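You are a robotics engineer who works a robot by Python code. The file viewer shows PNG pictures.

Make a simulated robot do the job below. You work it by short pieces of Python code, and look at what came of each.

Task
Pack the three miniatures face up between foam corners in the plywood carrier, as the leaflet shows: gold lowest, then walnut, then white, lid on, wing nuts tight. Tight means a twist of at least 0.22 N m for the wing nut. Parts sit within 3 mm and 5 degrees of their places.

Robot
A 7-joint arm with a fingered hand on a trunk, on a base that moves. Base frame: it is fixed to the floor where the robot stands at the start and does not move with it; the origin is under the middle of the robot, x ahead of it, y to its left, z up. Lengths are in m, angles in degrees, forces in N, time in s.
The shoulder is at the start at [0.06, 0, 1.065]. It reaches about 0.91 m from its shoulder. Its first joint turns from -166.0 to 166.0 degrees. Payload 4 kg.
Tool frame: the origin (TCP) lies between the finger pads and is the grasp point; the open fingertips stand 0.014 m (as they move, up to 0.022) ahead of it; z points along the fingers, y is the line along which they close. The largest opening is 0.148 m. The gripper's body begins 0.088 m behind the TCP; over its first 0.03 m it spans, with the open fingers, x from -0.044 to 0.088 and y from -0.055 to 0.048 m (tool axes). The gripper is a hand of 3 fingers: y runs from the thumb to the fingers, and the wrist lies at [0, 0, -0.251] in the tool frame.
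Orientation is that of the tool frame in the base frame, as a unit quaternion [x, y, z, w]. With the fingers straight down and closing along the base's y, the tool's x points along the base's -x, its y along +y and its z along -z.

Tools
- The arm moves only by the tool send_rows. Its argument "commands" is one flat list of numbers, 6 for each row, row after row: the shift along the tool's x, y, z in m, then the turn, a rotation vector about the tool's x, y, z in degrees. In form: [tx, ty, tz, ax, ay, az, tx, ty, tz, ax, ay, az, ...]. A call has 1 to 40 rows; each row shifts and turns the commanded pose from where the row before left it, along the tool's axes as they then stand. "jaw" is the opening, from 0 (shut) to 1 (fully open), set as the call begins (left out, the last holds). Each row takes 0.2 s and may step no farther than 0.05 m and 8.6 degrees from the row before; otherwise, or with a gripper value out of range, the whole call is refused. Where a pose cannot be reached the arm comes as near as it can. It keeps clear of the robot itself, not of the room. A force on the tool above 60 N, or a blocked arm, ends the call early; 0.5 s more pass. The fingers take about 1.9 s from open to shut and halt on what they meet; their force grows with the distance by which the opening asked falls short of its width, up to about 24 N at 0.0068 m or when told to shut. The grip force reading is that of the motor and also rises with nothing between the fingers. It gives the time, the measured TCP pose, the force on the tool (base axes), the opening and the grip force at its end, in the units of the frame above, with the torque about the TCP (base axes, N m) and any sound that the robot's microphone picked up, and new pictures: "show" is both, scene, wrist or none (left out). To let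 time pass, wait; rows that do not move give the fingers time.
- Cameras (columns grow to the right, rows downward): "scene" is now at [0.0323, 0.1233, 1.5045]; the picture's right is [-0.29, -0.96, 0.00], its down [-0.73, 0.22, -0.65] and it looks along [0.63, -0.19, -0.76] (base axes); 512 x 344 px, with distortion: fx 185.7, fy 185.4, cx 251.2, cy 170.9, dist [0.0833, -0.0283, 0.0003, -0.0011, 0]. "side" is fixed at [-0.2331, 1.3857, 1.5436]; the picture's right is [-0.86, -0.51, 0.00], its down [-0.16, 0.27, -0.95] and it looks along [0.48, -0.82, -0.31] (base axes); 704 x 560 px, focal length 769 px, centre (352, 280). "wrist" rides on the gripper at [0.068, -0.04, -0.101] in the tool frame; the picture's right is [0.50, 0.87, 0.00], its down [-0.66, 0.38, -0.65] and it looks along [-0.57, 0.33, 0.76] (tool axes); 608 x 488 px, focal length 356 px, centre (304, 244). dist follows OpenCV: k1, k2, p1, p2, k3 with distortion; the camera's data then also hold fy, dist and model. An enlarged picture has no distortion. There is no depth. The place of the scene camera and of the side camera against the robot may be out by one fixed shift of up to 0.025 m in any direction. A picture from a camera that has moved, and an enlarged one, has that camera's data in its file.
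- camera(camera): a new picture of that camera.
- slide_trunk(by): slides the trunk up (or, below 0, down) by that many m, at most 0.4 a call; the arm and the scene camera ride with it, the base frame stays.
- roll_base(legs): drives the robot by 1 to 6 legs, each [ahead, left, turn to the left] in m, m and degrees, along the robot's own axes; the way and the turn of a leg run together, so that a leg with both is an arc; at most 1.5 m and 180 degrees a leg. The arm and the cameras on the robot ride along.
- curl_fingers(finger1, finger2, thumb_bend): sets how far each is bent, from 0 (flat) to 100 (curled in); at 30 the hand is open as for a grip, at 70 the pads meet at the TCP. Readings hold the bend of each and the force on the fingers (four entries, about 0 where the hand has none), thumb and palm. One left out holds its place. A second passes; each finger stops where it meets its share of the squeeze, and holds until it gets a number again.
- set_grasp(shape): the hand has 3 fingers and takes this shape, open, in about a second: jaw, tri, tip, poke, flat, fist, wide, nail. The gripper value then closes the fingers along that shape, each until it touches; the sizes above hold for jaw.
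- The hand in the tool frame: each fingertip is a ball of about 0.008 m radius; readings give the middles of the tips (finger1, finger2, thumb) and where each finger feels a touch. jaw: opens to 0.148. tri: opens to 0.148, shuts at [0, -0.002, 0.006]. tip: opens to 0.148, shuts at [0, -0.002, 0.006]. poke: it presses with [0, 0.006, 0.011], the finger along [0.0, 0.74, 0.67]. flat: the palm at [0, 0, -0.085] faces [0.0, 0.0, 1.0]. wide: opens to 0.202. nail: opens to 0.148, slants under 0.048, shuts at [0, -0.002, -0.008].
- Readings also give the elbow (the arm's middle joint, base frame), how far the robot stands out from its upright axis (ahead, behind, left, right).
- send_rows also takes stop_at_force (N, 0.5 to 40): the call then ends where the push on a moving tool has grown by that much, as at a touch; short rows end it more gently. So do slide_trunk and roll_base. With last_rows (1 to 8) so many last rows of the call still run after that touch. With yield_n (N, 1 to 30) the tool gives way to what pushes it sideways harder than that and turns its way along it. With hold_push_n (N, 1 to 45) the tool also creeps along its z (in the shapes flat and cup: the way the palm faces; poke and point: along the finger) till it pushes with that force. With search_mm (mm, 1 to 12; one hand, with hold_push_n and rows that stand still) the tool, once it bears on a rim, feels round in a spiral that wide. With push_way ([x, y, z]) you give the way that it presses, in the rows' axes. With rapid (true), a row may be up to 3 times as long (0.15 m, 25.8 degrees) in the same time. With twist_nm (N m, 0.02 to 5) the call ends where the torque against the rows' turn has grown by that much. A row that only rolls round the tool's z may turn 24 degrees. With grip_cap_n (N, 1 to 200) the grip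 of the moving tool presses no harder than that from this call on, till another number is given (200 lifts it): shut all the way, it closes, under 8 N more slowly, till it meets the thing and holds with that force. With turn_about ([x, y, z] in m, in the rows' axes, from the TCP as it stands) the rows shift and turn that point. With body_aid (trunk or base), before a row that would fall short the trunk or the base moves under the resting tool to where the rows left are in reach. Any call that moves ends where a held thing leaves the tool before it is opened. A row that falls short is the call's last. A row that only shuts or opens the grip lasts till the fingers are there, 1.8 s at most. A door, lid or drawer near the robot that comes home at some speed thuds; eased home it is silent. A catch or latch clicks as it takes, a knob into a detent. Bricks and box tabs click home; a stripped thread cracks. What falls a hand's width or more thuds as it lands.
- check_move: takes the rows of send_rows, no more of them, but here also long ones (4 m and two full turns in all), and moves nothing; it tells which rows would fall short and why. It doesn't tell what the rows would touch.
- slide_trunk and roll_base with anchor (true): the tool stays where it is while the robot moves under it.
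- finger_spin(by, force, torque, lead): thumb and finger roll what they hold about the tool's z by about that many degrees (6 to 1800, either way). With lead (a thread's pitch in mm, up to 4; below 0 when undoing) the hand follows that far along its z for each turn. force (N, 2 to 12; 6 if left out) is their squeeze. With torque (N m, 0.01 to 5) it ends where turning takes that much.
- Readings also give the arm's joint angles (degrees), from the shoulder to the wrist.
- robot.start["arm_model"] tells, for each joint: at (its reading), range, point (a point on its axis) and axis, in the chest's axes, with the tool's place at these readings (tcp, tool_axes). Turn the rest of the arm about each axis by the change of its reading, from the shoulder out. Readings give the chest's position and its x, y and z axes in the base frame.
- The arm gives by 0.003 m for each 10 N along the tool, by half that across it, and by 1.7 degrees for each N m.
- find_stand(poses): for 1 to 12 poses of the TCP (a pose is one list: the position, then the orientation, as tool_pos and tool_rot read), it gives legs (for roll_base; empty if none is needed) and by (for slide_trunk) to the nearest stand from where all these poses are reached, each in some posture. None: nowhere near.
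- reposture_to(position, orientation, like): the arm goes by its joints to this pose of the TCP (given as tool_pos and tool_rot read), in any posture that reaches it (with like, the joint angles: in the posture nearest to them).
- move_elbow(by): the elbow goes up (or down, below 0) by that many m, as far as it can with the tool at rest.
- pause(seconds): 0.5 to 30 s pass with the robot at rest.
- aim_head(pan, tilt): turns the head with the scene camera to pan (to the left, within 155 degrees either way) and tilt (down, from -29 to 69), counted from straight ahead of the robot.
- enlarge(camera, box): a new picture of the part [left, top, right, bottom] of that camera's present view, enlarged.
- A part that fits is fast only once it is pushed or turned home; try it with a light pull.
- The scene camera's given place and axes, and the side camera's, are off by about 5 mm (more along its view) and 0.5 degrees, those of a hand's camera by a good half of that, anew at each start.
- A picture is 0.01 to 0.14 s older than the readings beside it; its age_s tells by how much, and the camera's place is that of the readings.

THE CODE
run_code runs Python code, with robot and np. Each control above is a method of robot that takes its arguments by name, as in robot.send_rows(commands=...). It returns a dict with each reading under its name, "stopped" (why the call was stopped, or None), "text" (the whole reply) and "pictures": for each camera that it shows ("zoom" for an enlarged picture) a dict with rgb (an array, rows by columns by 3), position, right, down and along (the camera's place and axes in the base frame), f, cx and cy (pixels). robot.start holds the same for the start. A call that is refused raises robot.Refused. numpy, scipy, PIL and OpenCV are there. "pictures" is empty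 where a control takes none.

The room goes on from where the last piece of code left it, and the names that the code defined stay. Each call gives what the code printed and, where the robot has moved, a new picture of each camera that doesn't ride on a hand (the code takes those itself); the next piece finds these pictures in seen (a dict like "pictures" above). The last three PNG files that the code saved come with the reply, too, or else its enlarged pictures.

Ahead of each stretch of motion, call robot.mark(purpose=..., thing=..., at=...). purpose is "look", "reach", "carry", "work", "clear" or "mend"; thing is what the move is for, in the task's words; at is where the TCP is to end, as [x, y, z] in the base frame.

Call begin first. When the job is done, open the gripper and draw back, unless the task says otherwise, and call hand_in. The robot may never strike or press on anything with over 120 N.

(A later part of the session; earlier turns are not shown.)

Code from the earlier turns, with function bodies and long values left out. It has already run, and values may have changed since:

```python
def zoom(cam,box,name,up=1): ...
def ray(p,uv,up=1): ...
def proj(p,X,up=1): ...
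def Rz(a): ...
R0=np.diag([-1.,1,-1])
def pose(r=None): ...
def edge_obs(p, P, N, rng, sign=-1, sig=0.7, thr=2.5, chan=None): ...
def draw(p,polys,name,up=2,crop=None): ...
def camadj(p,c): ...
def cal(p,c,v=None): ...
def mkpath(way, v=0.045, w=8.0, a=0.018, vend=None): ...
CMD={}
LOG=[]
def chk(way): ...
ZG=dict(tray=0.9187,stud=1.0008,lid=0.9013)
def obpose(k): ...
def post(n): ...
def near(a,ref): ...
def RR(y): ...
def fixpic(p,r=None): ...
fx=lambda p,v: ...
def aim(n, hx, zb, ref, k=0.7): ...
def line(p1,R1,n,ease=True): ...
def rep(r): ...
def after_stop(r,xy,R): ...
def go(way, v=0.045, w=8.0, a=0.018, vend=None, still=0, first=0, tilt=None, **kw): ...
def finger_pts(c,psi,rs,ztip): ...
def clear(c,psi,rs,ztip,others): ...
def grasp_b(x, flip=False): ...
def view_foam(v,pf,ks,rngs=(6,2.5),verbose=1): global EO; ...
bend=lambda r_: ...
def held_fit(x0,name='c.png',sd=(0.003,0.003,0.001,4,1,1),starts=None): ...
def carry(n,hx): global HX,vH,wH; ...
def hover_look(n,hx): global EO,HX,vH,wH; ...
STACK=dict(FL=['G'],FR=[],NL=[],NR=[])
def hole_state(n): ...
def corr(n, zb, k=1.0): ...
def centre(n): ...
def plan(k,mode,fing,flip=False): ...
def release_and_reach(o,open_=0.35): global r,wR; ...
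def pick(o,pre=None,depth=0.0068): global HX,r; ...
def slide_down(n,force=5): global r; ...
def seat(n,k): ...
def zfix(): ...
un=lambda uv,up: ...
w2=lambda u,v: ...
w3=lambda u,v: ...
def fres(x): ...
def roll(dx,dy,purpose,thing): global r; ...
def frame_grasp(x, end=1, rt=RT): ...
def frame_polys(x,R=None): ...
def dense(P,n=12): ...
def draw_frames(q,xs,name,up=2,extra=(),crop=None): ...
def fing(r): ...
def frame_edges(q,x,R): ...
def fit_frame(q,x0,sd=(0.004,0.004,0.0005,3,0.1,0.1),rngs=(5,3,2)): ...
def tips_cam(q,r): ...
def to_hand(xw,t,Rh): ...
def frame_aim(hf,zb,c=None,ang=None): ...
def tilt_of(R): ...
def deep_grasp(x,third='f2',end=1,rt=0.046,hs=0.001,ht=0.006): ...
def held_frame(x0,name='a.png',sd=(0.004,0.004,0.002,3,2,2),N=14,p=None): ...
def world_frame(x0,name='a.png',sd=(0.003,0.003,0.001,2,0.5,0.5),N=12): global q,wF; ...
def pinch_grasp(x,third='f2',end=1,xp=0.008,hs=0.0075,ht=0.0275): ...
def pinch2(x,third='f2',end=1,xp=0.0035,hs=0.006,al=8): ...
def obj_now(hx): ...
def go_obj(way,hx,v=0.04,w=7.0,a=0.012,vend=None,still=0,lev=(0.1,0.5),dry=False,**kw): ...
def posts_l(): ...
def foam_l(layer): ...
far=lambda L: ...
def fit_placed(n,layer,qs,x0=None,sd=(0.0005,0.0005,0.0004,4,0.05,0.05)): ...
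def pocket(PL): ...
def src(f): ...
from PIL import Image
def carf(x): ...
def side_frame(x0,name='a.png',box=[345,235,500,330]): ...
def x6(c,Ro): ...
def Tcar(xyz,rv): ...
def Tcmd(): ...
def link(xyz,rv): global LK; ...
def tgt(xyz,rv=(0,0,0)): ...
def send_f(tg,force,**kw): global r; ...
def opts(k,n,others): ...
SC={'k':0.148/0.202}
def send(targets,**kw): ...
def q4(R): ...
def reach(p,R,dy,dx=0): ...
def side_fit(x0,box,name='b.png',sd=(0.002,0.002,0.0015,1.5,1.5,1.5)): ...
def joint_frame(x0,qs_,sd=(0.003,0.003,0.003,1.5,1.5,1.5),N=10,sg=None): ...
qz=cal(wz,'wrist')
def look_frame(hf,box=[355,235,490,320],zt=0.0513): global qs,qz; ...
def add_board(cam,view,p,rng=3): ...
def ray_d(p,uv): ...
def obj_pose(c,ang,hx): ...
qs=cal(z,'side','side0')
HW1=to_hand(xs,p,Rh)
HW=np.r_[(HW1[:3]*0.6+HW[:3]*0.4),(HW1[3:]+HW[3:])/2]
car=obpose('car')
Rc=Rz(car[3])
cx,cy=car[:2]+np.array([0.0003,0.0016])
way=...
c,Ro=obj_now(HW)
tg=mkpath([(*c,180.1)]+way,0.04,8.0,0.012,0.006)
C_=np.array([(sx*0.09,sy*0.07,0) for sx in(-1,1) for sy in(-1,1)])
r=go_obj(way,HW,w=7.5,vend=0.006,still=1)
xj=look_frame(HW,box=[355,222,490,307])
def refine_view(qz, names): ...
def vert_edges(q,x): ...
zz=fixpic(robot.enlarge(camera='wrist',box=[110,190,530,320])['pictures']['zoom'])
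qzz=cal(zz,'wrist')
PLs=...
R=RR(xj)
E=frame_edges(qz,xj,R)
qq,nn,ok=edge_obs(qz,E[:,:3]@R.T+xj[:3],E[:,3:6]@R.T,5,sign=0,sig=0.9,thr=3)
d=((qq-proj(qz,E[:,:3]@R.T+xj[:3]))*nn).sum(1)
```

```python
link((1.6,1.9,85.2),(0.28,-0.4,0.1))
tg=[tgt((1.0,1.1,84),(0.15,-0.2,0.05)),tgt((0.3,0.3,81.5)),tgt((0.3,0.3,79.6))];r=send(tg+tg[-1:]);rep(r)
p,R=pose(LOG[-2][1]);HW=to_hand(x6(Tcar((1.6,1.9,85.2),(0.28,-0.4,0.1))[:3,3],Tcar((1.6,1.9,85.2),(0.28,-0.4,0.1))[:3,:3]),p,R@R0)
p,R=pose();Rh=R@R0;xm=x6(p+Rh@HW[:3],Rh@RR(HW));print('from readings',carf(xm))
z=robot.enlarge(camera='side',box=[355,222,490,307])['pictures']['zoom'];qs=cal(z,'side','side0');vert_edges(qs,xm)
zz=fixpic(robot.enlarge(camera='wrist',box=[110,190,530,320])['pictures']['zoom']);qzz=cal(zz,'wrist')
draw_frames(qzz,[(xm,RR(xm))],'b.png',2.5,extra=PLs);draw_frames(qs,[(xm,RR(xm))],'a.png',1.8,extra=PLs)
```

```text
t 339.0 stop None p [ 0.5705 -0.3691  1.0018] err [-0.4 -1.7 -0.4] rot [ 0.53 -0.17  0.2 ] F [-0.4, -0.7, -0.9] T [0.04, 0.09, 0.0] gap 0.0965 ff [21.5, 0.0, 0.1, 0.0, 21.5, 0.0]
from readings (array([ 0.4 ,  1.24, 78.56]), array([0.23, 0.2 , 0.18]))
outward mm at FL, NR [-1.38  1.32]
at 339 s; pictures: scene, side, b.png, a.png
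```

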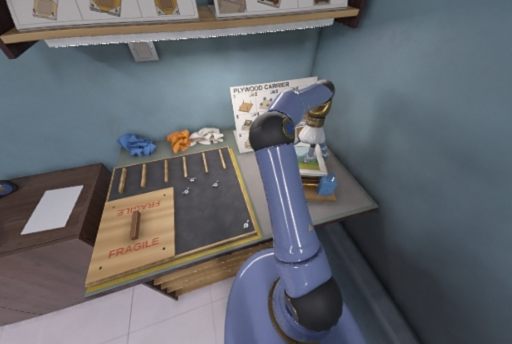

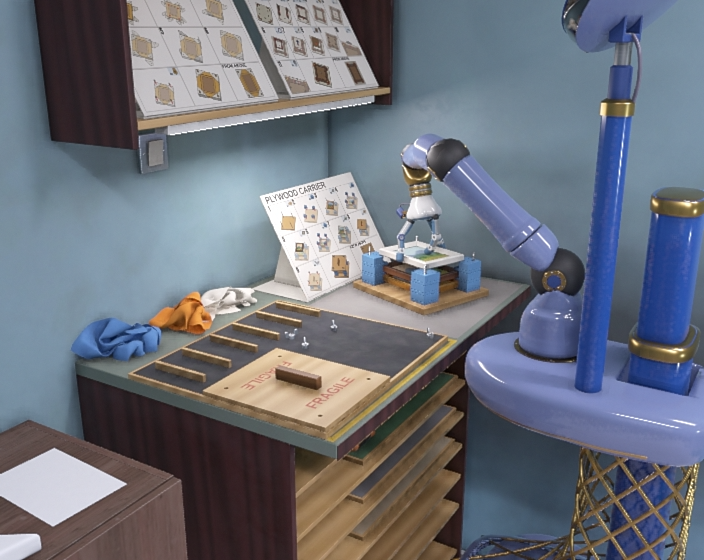

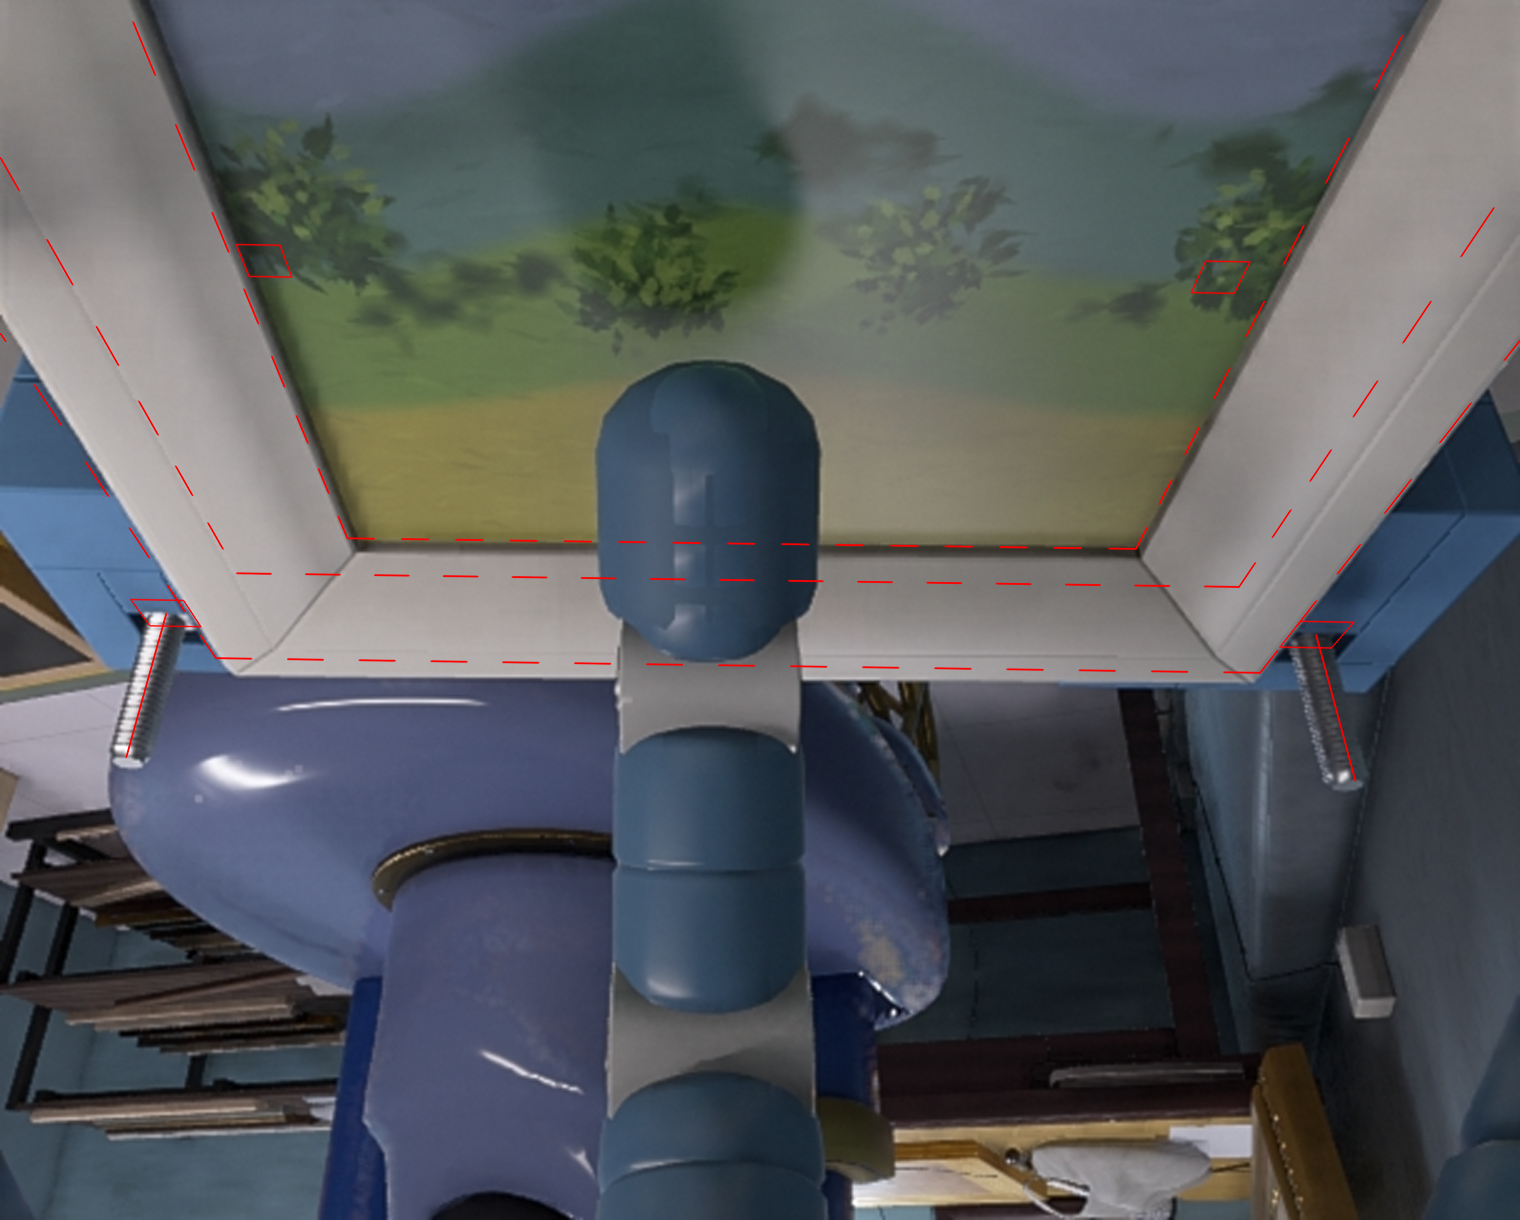

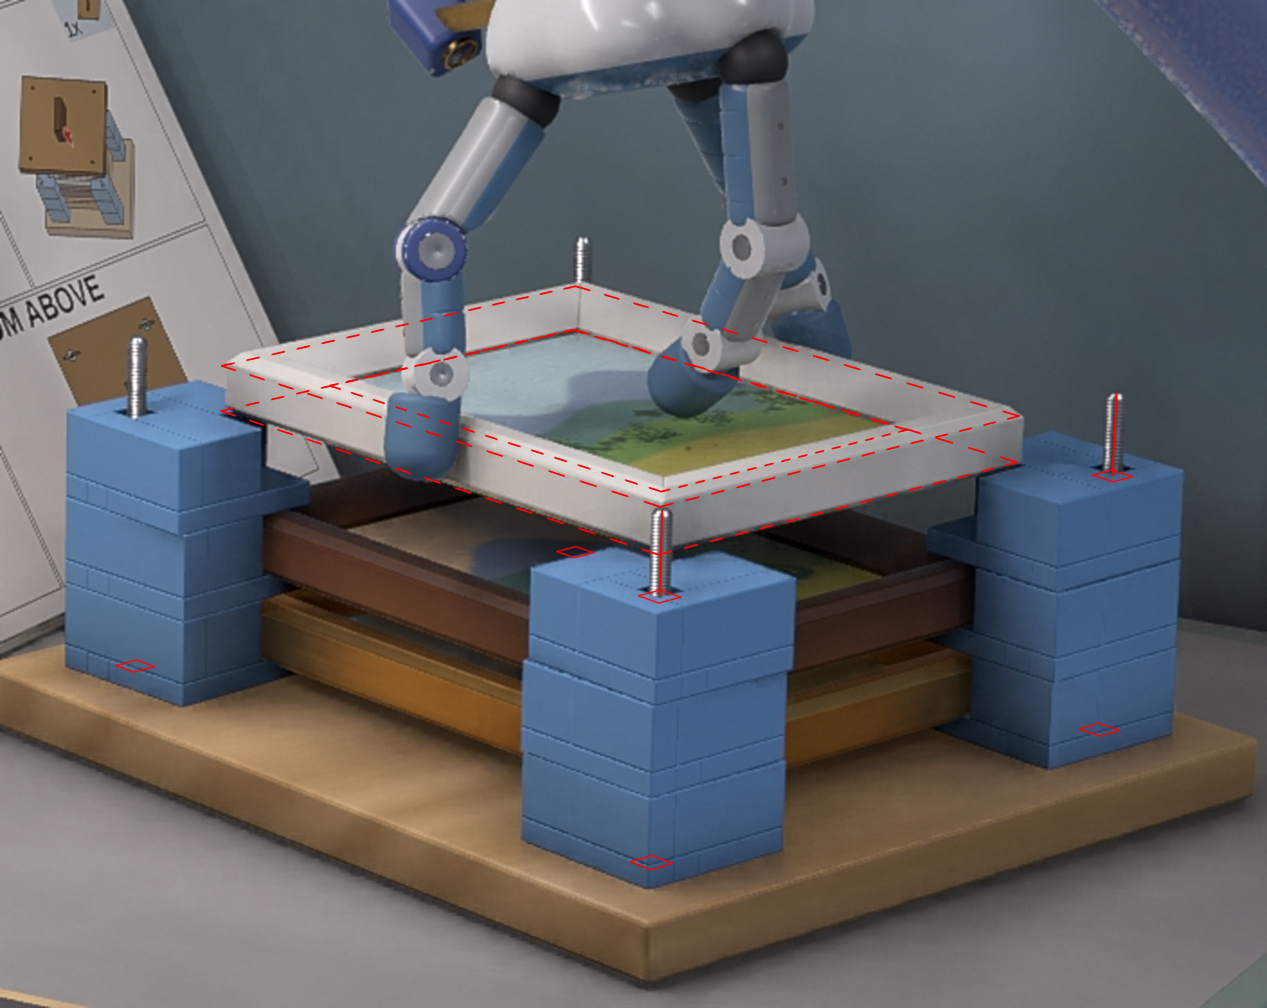

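```python
link((0.6,-0.9,79.0),(0.2,0,0.1))
tg=[tgt((0.5,-0.3,78.8)),tgt((0.4,-0.1,77.5))]+[tgt((0.4,0.0,z_)) for z_ in (75.5,72.5,68,63.5,60,58,56.5)]
r=send_f(tg,5);fing(r)
p,R=pose();Rh=R@R0;xm=x6(p+Rh@HW[:3],Rh@RR(HW));print('from readings',carf(xm))
zoom('side',[355,222,490,307],'a.png',1.8);p=robot.camera(camera='wrist')['pictures']['wrist'];Image.fromarray(p['rgb']).resize((1216,976)).save('b.png')
```

```text
t 341.3 stop stopped in row 9: the force on the tool changed by as much as was asked; the commanded pose now lies on the row's line, as far along as the tool got p [ 0.5715 -0.3691  0.984 ] err [ 0.4 -2.7  0. ] rot [-0.1  -0.12  0.46] F [0.7, 1.1, 1.8] T [-0.2, -0.01, 0.09] gap 0.089 ff [23.4, 0.1, 0.0, 0.0, 24.1, 0.0]
bend [26.0, 82.0, 40.0] r [0.0866, 0.0182, 0.076] [[0.0713, 0.0491, 0.0026], [0.0154, -0.0097, -0.0069], [-0.0003, -0.076, 0.0031]] ff [23.4, 0.1, 0.0, 0.0, 24.1, 0.0] [[0.0703, 0.0463, -0.0019], None, [0.0006, -0.0752, -0.0008]]
from readings (array([ 1.41,  1.39, 60.95]), array([-0.58,  0.03,  0.34]))
at 341 s; pictures: scene, side, a.png, b.png
```

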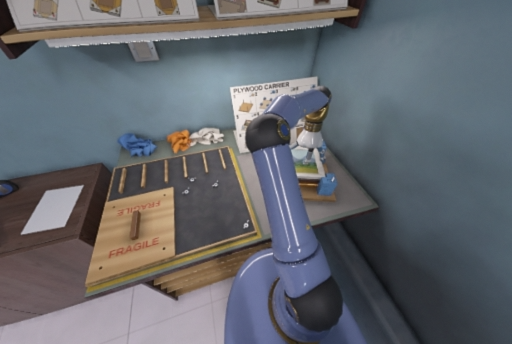

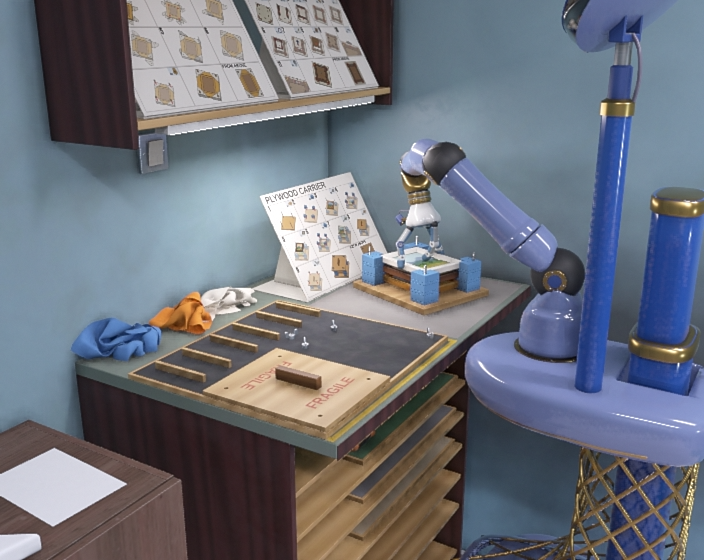

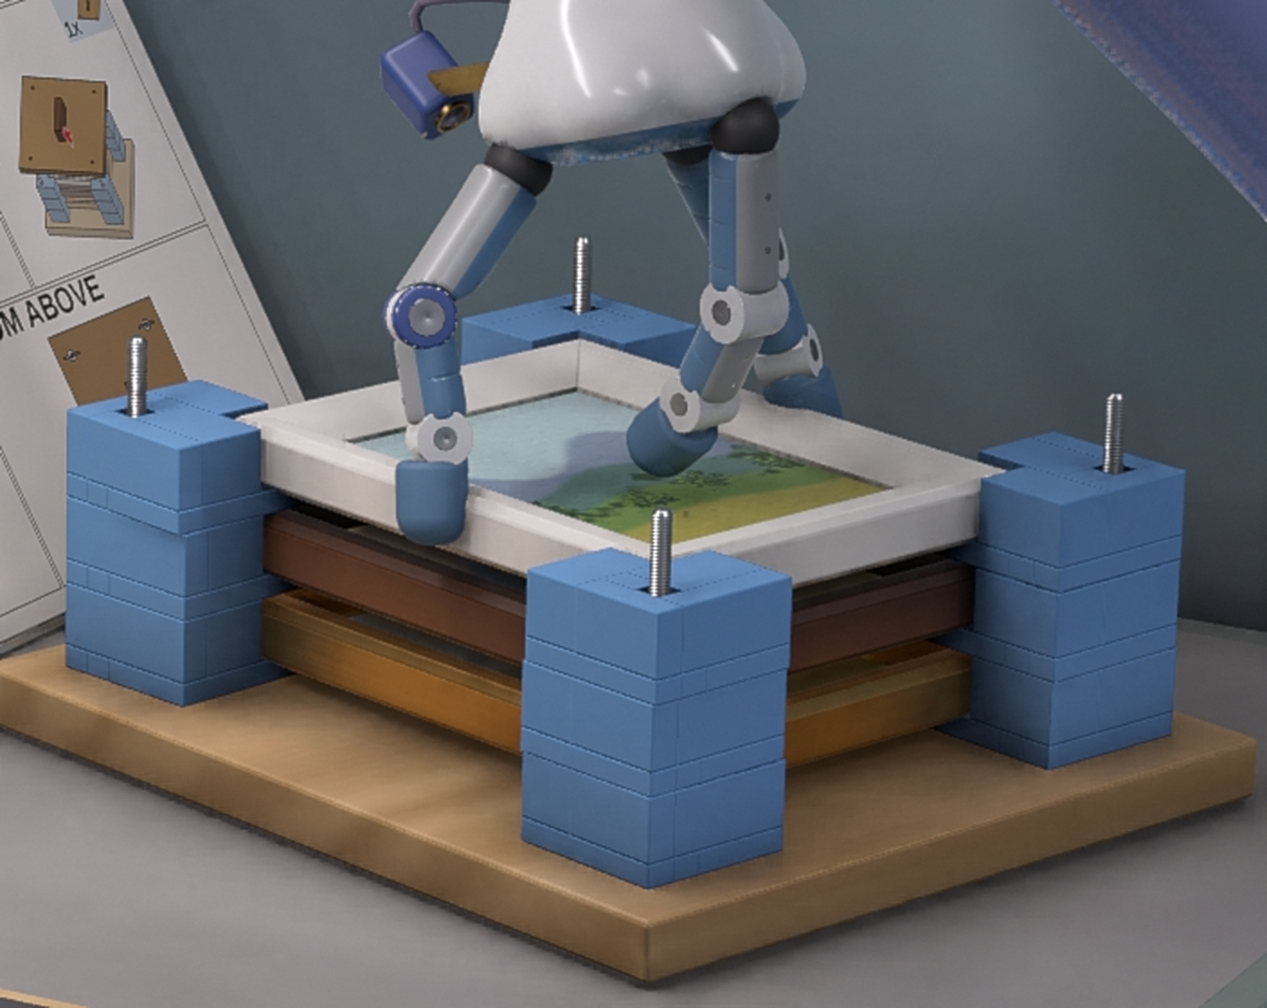

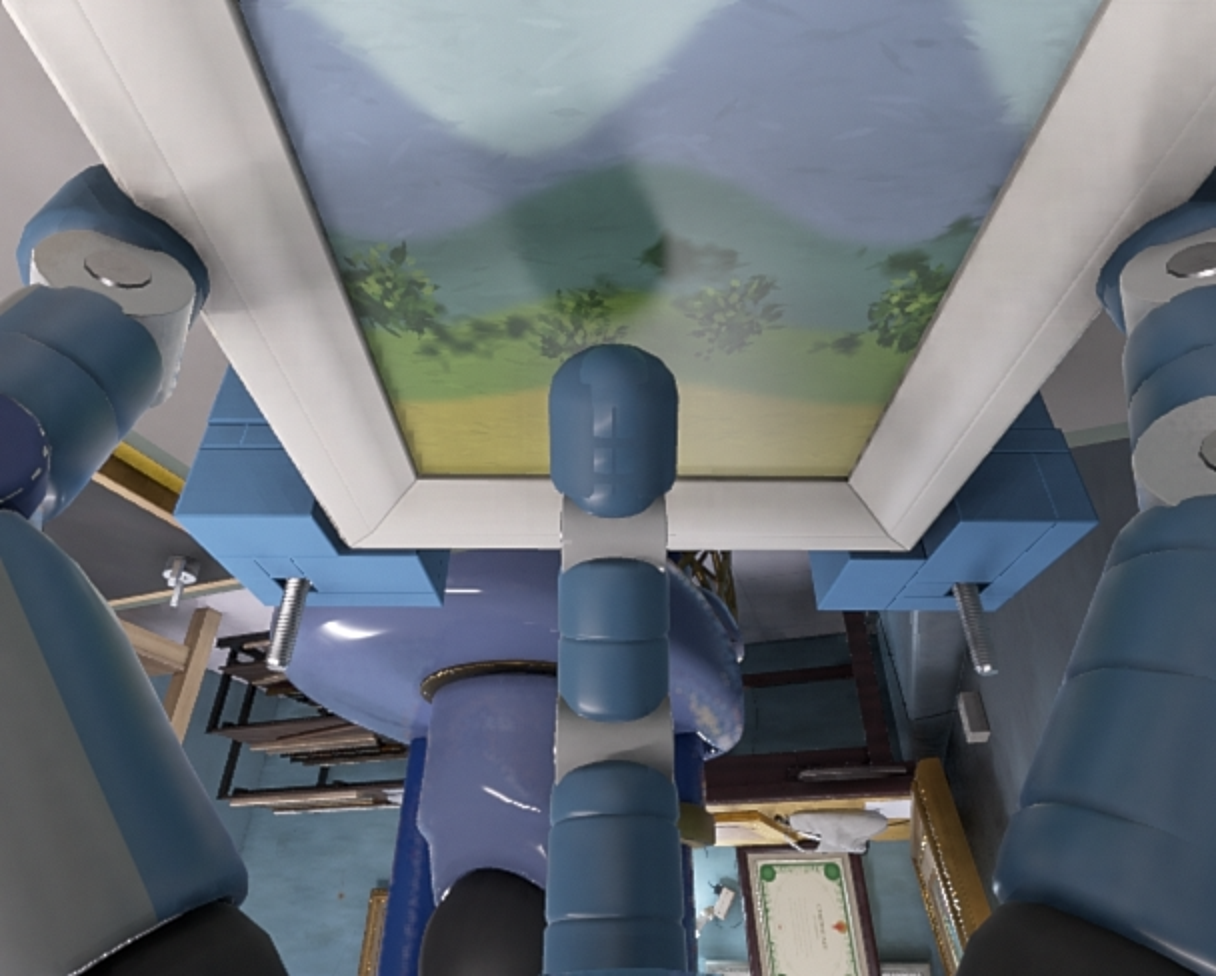

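```python
zs=zoom('side',[195,335,405,445],'a.png',2);zc=zoom('scene',[80,180,185,295],'b.png',2);zh=zoom('side',[262,358,332,398],'c.png',1.6)
print(obpose('lid'),ZG)
```

```text
[ 0.5482  0.2779  0.9005 -0.0451] {'tray': 0.917669891629493, 'stud': 0.999797871503121, 'lid': 0.9005177108182442}
at 341 s; pictures: a.png, b.png, c.png
```

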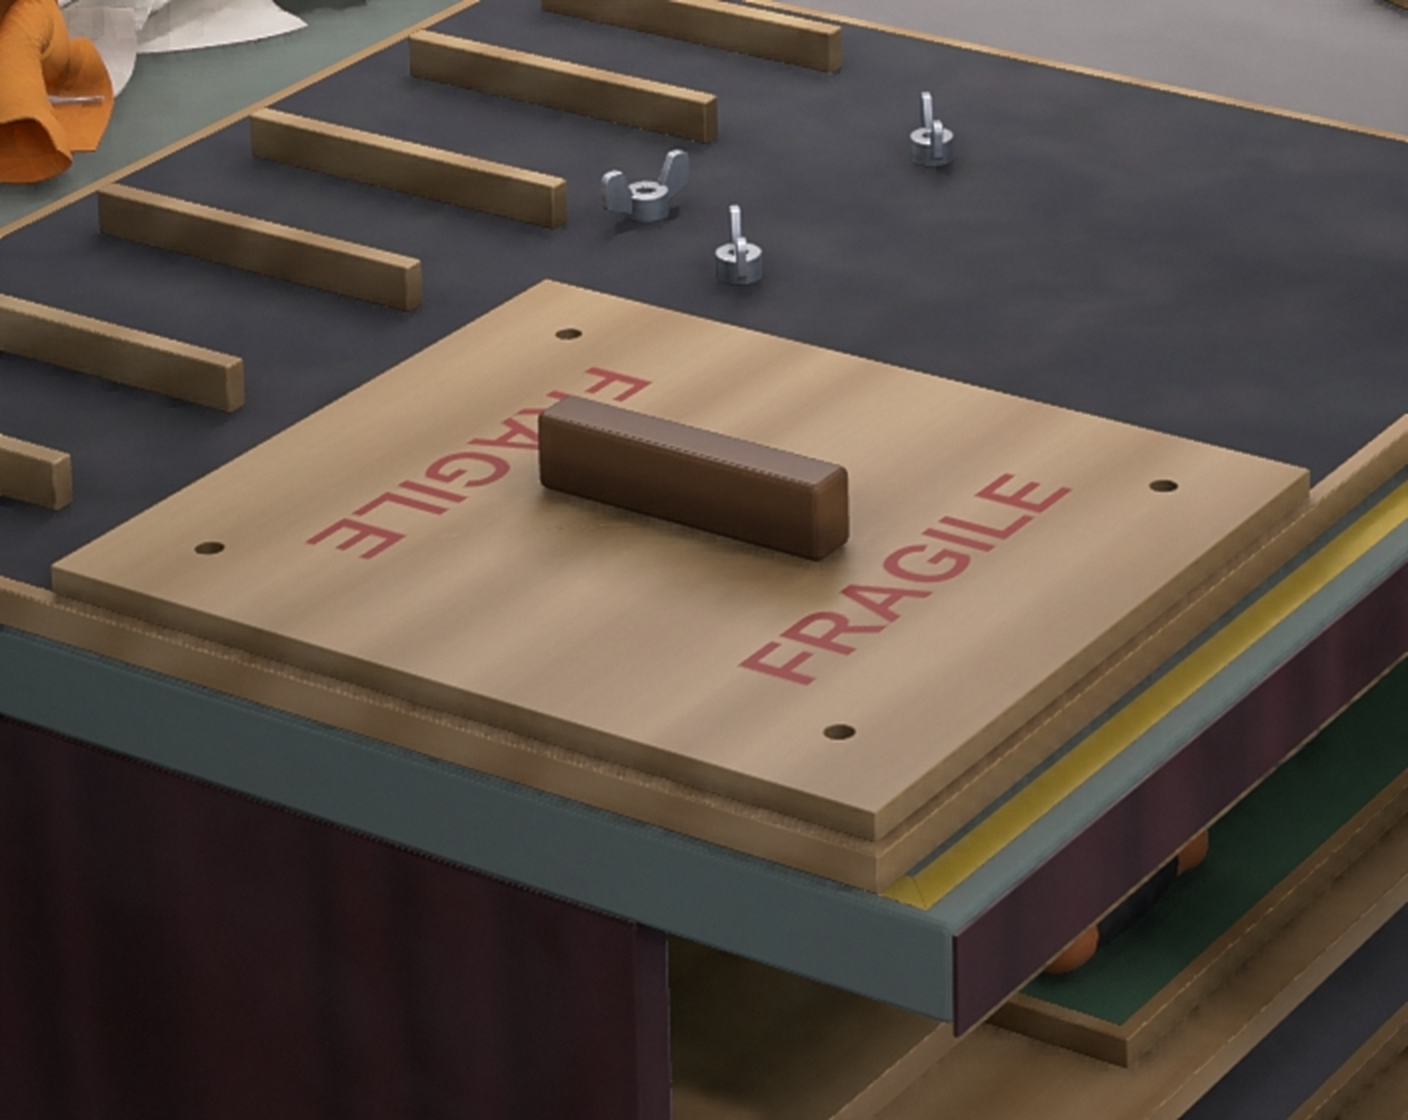

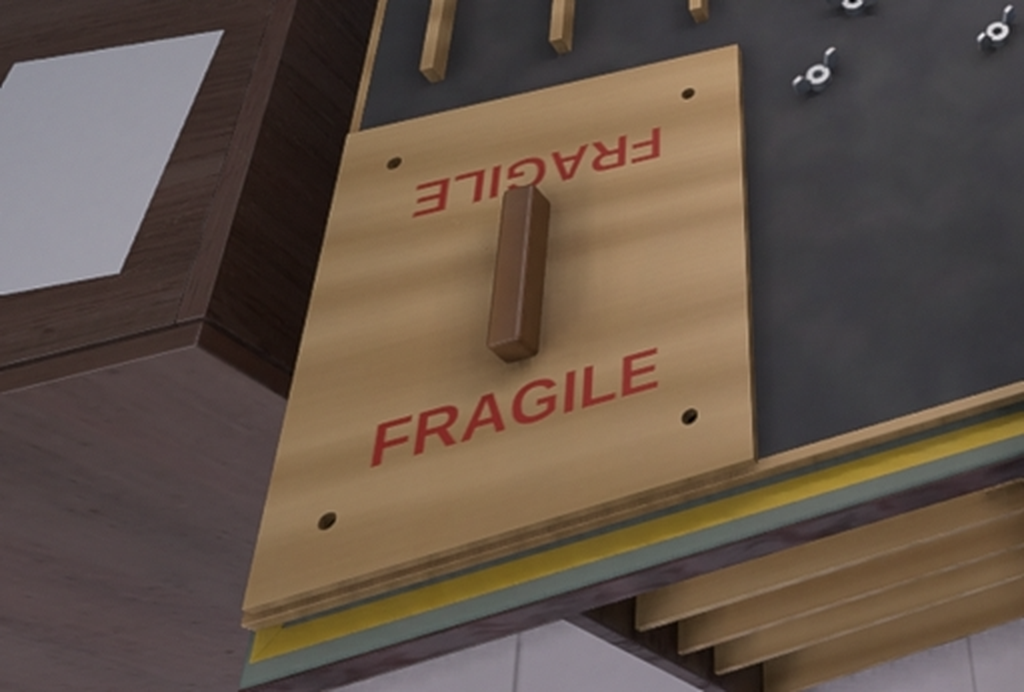

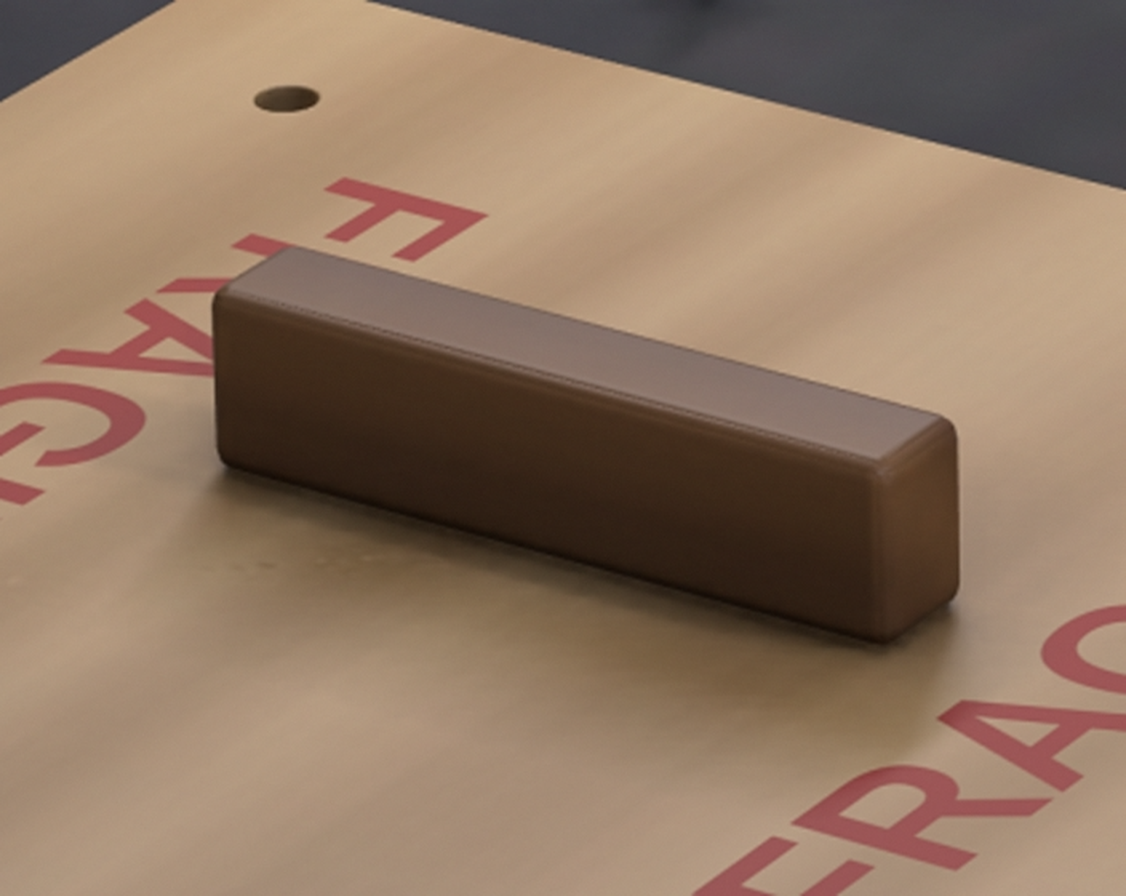

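```python
def onz(q,uv,z,up=1):
    o,d=ray(q,uv,up);return o+d*(z-o[2])/d[2]
lid=obpose('lid');zl=lid[2];qs=cal(zs,'side','side0');qh=cal(zh,'side','side0')
for uv in ((209,548),(568,333),(1163,486),(838,732),(52,570),(546,279),(1308,469),(875,813)): print(np.round((onz(qs,uv,zl,2)-lid[:3])*1000,1))
print('hole width',np.linalg.norm(onz(qh,(254,99),zl,1.6)-onz(qh,(320,99),zl,1.6)))
for uv in ((216,468),(884,645),(961,600)): print('handle foot',np.round((onz(qh,uv,zl,1.6)-lid[:3])*1000,1))
def boxl(c,L,W,H,ang=0):
    sq=np.array([(-L,-W),(L,-W),(L,W),(-L,W)])/2;P0=np.c_[sq,np.zeros(4)]@Rz(ang).T+c;P1=P0+[0,0,H];return [P0,P1]+[np.array([a,b]) for a,b in zip(P0,P1)]
draw(qh,boxl(lid[:3],0.09,0.018,0.024,lid[3]),'c.png',1.6)
draw(qs,boxl(lid[:3]-[0,0,0.008],0.279,0.239,0.008,lid[3]),'a.png',2)
```

```text
[108.2  88.1   0. ]
[108.6 -88.7   0. ]
[-108.1  -87.8    0. ]
[-107.8   88.4    0. ]
[137.8 122.    0. ]
[ 140.  -120.1    0. ]
[-139.6 -119.9    0. ]
[-140.   120.3    0. ]
hole width 0.008693446170846983
handle foot [49.7  7.4  0. ]
handle foot [-47.7   6.1   0. ]
handle foot [-49.   -8.7   0. ]
at 341 s; pictures: c.png, a.png
```

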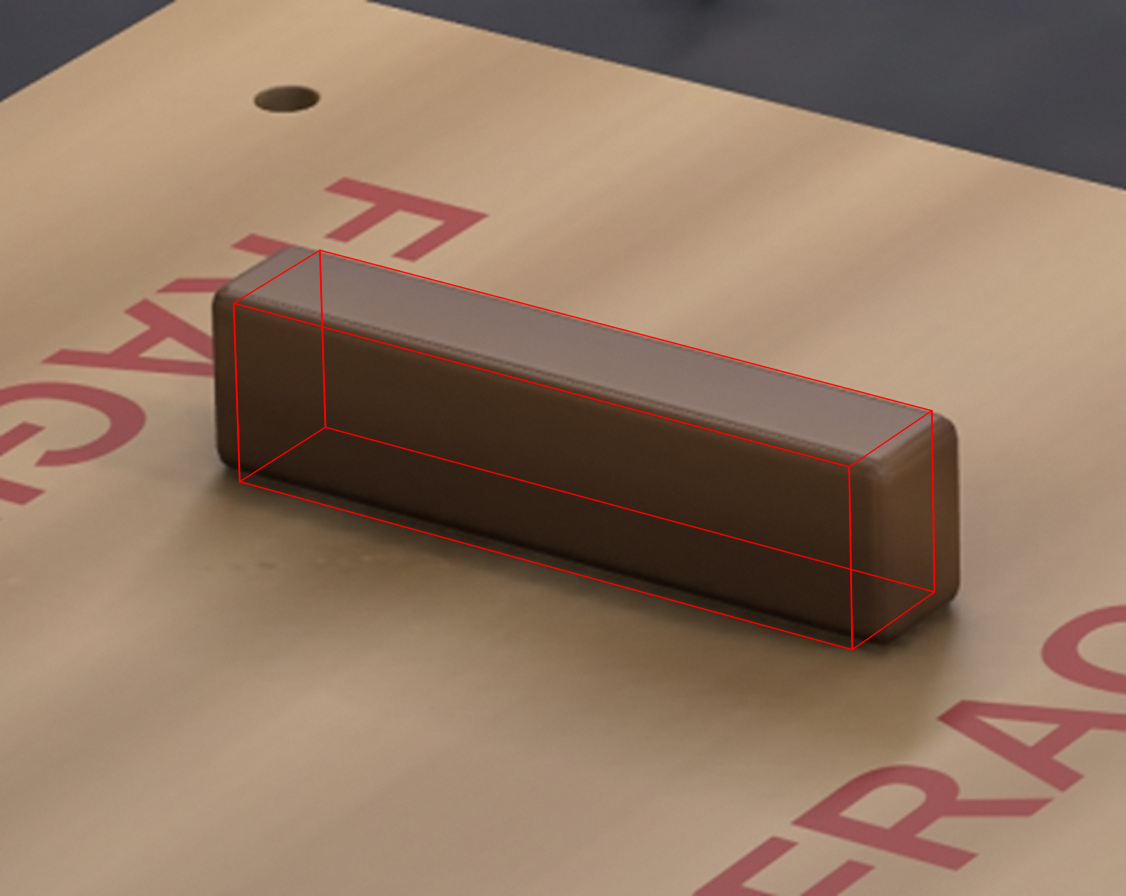

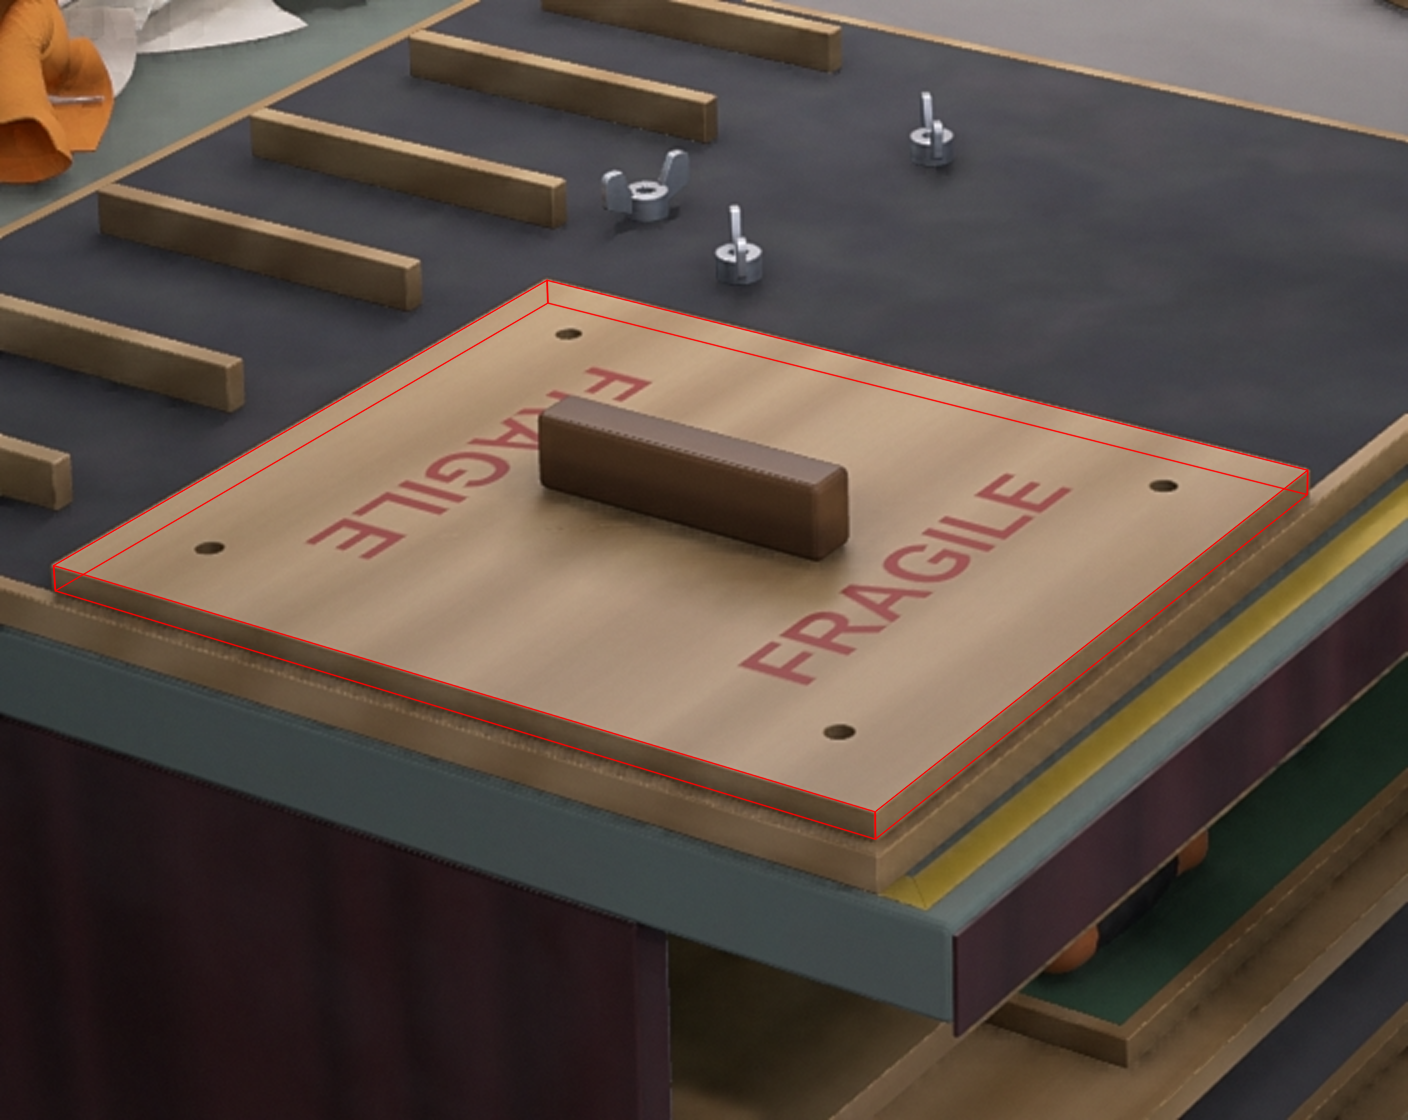

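```python
print([j['range'] for j in robot.start['arm_model']['joints']] if 'joints' in robot.start['arm_model'] else robot.start['arm_model'])
p0=CMD['p'].copy()
robot.mark(purpose='clear',thing='white miniature',at=[float(p0[0]),float(p0[1]),float(p0[2]+0.035)])
r=send([(p0,CMD['R'])],jaw=0.92/SC['k']);rep(r);fing(r)
if max(r['finger forces'])<0.4 and r['finger_gap']>0.17:
    r=send(line(p0+[0,0,0.035],CMD['R'],3));rep(r)
    psi=lid[3]-180;g=lid[:3]+Rz(psi)@[0,0.004,0];p0=CMD['p'].copy();y0=CMD['y']=near(CMD['y'],-200)
    way=[(p0[0],p0[1],1.07,y0,0.03),(g[0],g[1]-0.08,1.04,psi,0.1),(g[0],g[1],0.995,psi,0.02),(g[0],g[1],0.965,psi)]
    chk(way)
zoom('side',[355,222,490,307],'a.png',1.8)
```

```text
{'at': [21.65, -14.05, -10.26, 97.62, -2.49, 96.2, -121.88], 'range': [[-164.0, 164.0], [-84.0, 118.0], [-147.0, 147.0], [2.0, 147.0], [-164.0, 164.0], [-115.0, 115.0], [-172.0, 172.0]], 'point': [[0.06, 0.0, -0.1617], [0.06, 0.0, 0.0002], [0.0372, 0.009, 0.0982], [0.0141, 0.0112, 0.3354], [0.0972, -0.0424, 0.3829], [0.2829, -0.1579, 0.4066], [0.2829, -0.1579, 0.3366]], 'axis': [[0.0, 0.0, -1.0], [0.3689, 0.9295, 0.0], [-0.2256, 0.0895, 0.9701], [0.5237, 0.8508, 0.0433], [0.8442, -0.5251, 0.108], [0.5282, 0.8491, 0.0001], [0.0, 0.0001, -1.0]], 'slides': [False, False, False, False, False, False, False], 'tcp': [0.2829, -0.1579, 0.156], 'tool_axes': [[-1.0, 0.0, 0.0], [0.0, 1.0, 0.0001], [0.0, 0.0001, -1.0]]}
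t 343.4 stop None p [ 0.5714 -0.3691  0.9835] err [ 0.3 -2.7 -0.5] rot [ 0.24 -0.14  0.26] F [0.1, 0.0, -0.3] T [0.01, 0.0, 0.0] gap 0.1901 ff [0.0, 0.0, 0.0, 0.1, 0.1, 0.0]
bend [5.0, 14.0, 7.0] r [0.11, 0.1002, 0.1032] [[0.0952, 0.0551, -0.0121], [-0.087, 0.0497, -0.0056], [0.0007, -0.1032, -0.0077]] ff [0.0, 0.0, 0.0, 0.1, 0.1, 0.0] None
t 344.5 stop None p [ 0.5726 -0.3695  1.018 ] err [ 1.5 -3.1 -1. ] rot [ 0.24 -0.14  0.26] F [0.4, -0.6, 1.0] T [-0.02, -0.03, 0.02] gap 0.1905 ff [0.0, 0.1, 0.0, 0.0, 0.0, 0.0]
every row is in reach
fingertips at the last pose, as now bent (base frame): [[0.643, 0.217, 0.979], [0.461, 0.222, 0.972], [0.548, 0.373, 0.974]]
at 345 s; pictures: scene, side, a.png
```

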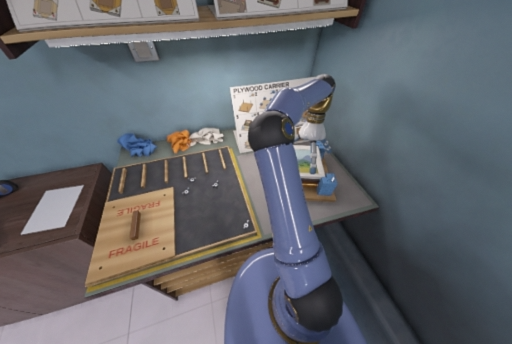

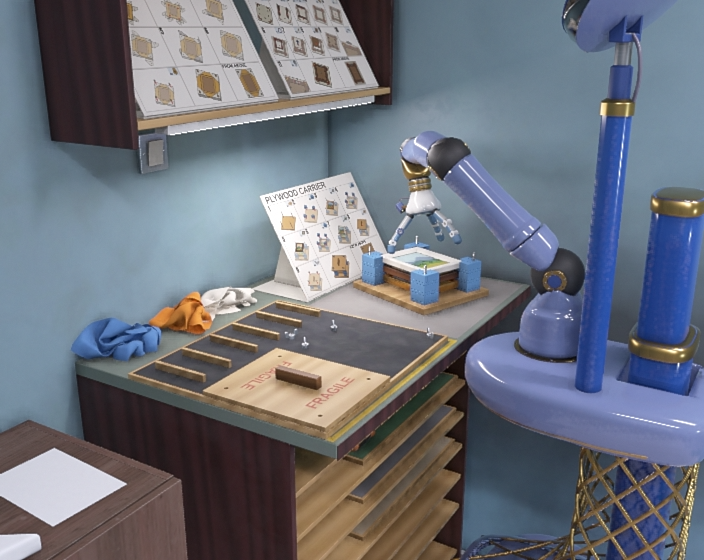

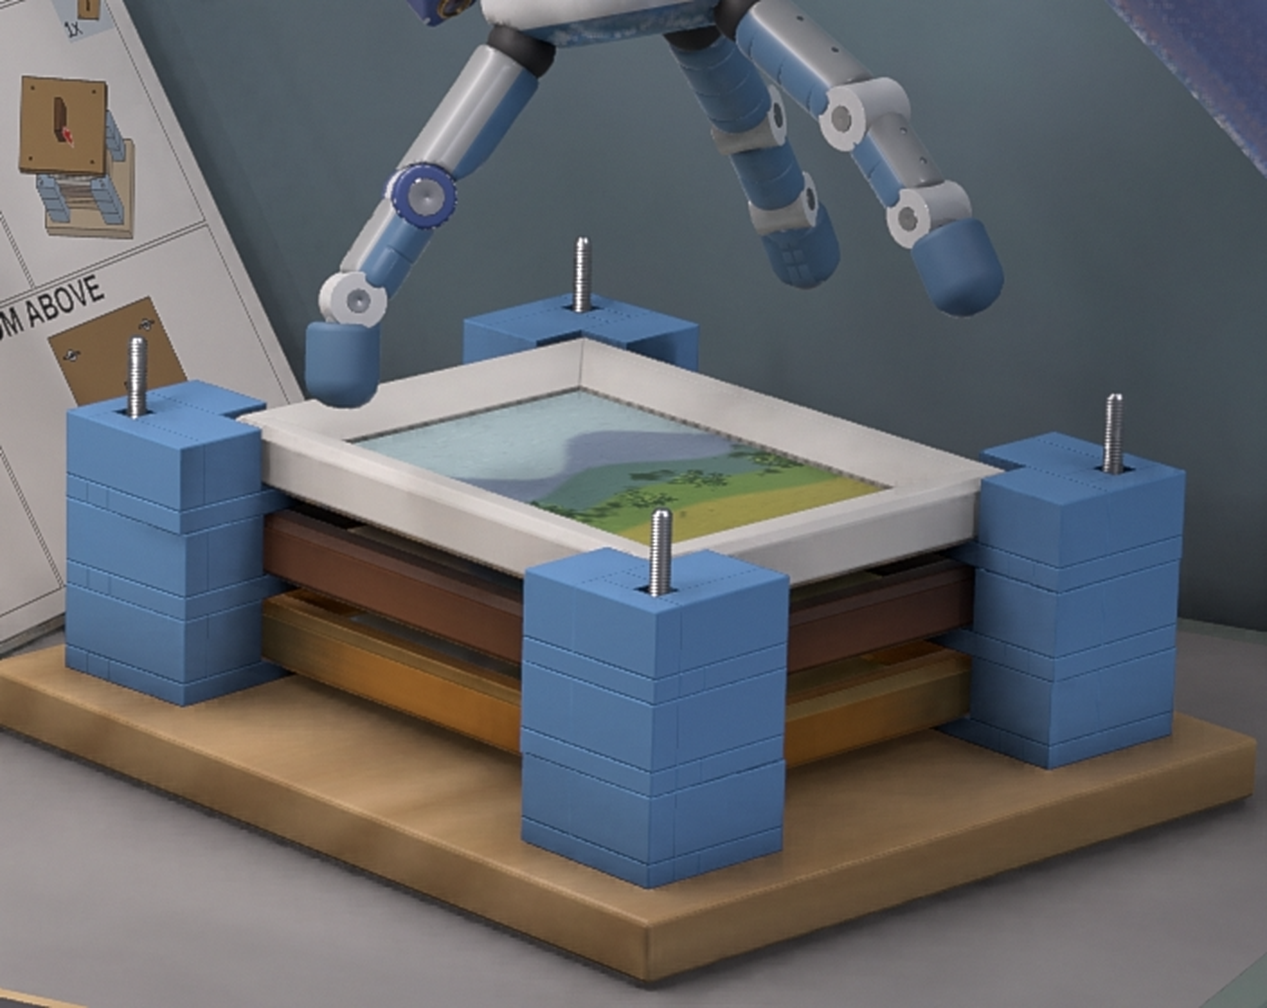

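```python
CMD['p']=CMD['p']+[0.0005,-0.002,0];p0=CMD['p'].copy()
g=lid[:3]+Rz(psi)@[0,0.0053,0]
robot.mark(purpose='reach',thing='lid',at=[float(g[0]),float(g[1]),0.919])
way=[(p0[0],p0[1],1.07,y0,0.03),(g[0],g[1]-0.08,1.04,psi,0.1),(g[0],g[1],0.995,psi,0.02),(g[0],g[1],0.962,psi)]
r=go(way,jaw=0.37,still=1);fing(r);print(r['joint angles'])
wL=fixpic(robot.camera(camera='wrist')['pictures']['wrist']);q=cal(wL,'wrist')
def circ(c,rad,n=24): t=np.linspace(0,2*np.pi,n,endpoint=False);return np.c_[np.cos(t)*rad,np.sin(t)*rad,0*t]+c
def lid_l(c,R):
    L=boxl(np.zeros(3),0.1,0.016,0.024)+[circ([sx*0.108,sy*0.088,0],0.00425) for sx in(-1,1) for sy in(-1,1)]+dense(boxl(np.zeros(3),0.28,0.24,0)[0],12)+dense(boxl([0,0,-0.008],0.28,0.24,0)[0],12)
    return [np.array(P)@R.T+c for P in L]
def draw_f(q,L,name,up):
    out=[]
    for P in L:
        P=np.atleast_2d(P);ok=(P-q['position'])@q['along']>0.03
        if len(P)>8 and np.linalg.norm(P[0]-P[-1])>0.05: P=P[ok];out+=[P[i:i+2] for i in range(0,len(P)-1,2)]
        elif ok.all(): out.append(P)
    draw(q,out,name,up)
draw_f(q,lid_l(lid[:3],Rz(lid[3])),'a.png',2)
z=robot.enlarge(camera='side',box=[345,222,500,330])['pictures']['zoom'];qs=cal(z,'side','side0');draw(qs,posts_l() if callable(posts_l) else posts_l,'b.png',1.6)
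zc=zoom('scene',[258,125,350,210],'c.png',1.8)
```

```text
t 349.1 stop None p [0.5468 0.2725 0.9645] err [-1.3 -0.1  2.5] rot [ 0.23 -0.34  0.27] F [0.2, 0.7, -0.7] T [0.01, 0.04, 0.02] gap 0.054 ff [0.1, 0.1, 0.1, 0.0, 0.1, 0.0]
bend [55.0, 55.0, 55.0] r [0.0356, 0.0348, 0.0355] [[0.0308, 0.0179, 0.0062], [-0.0301, 0.0174, 0.007], [0.0003, -0.0355, 0.0059]] ff [0.1, 0.1, 0.1, 0.0, 0.1, 0.0] None
[-75.7, 49.4, -48.7, 69.8, 36.1, 75.4, 118.5]
at 349 s; pictures: scene, side, a.png, b.png, c.png
```

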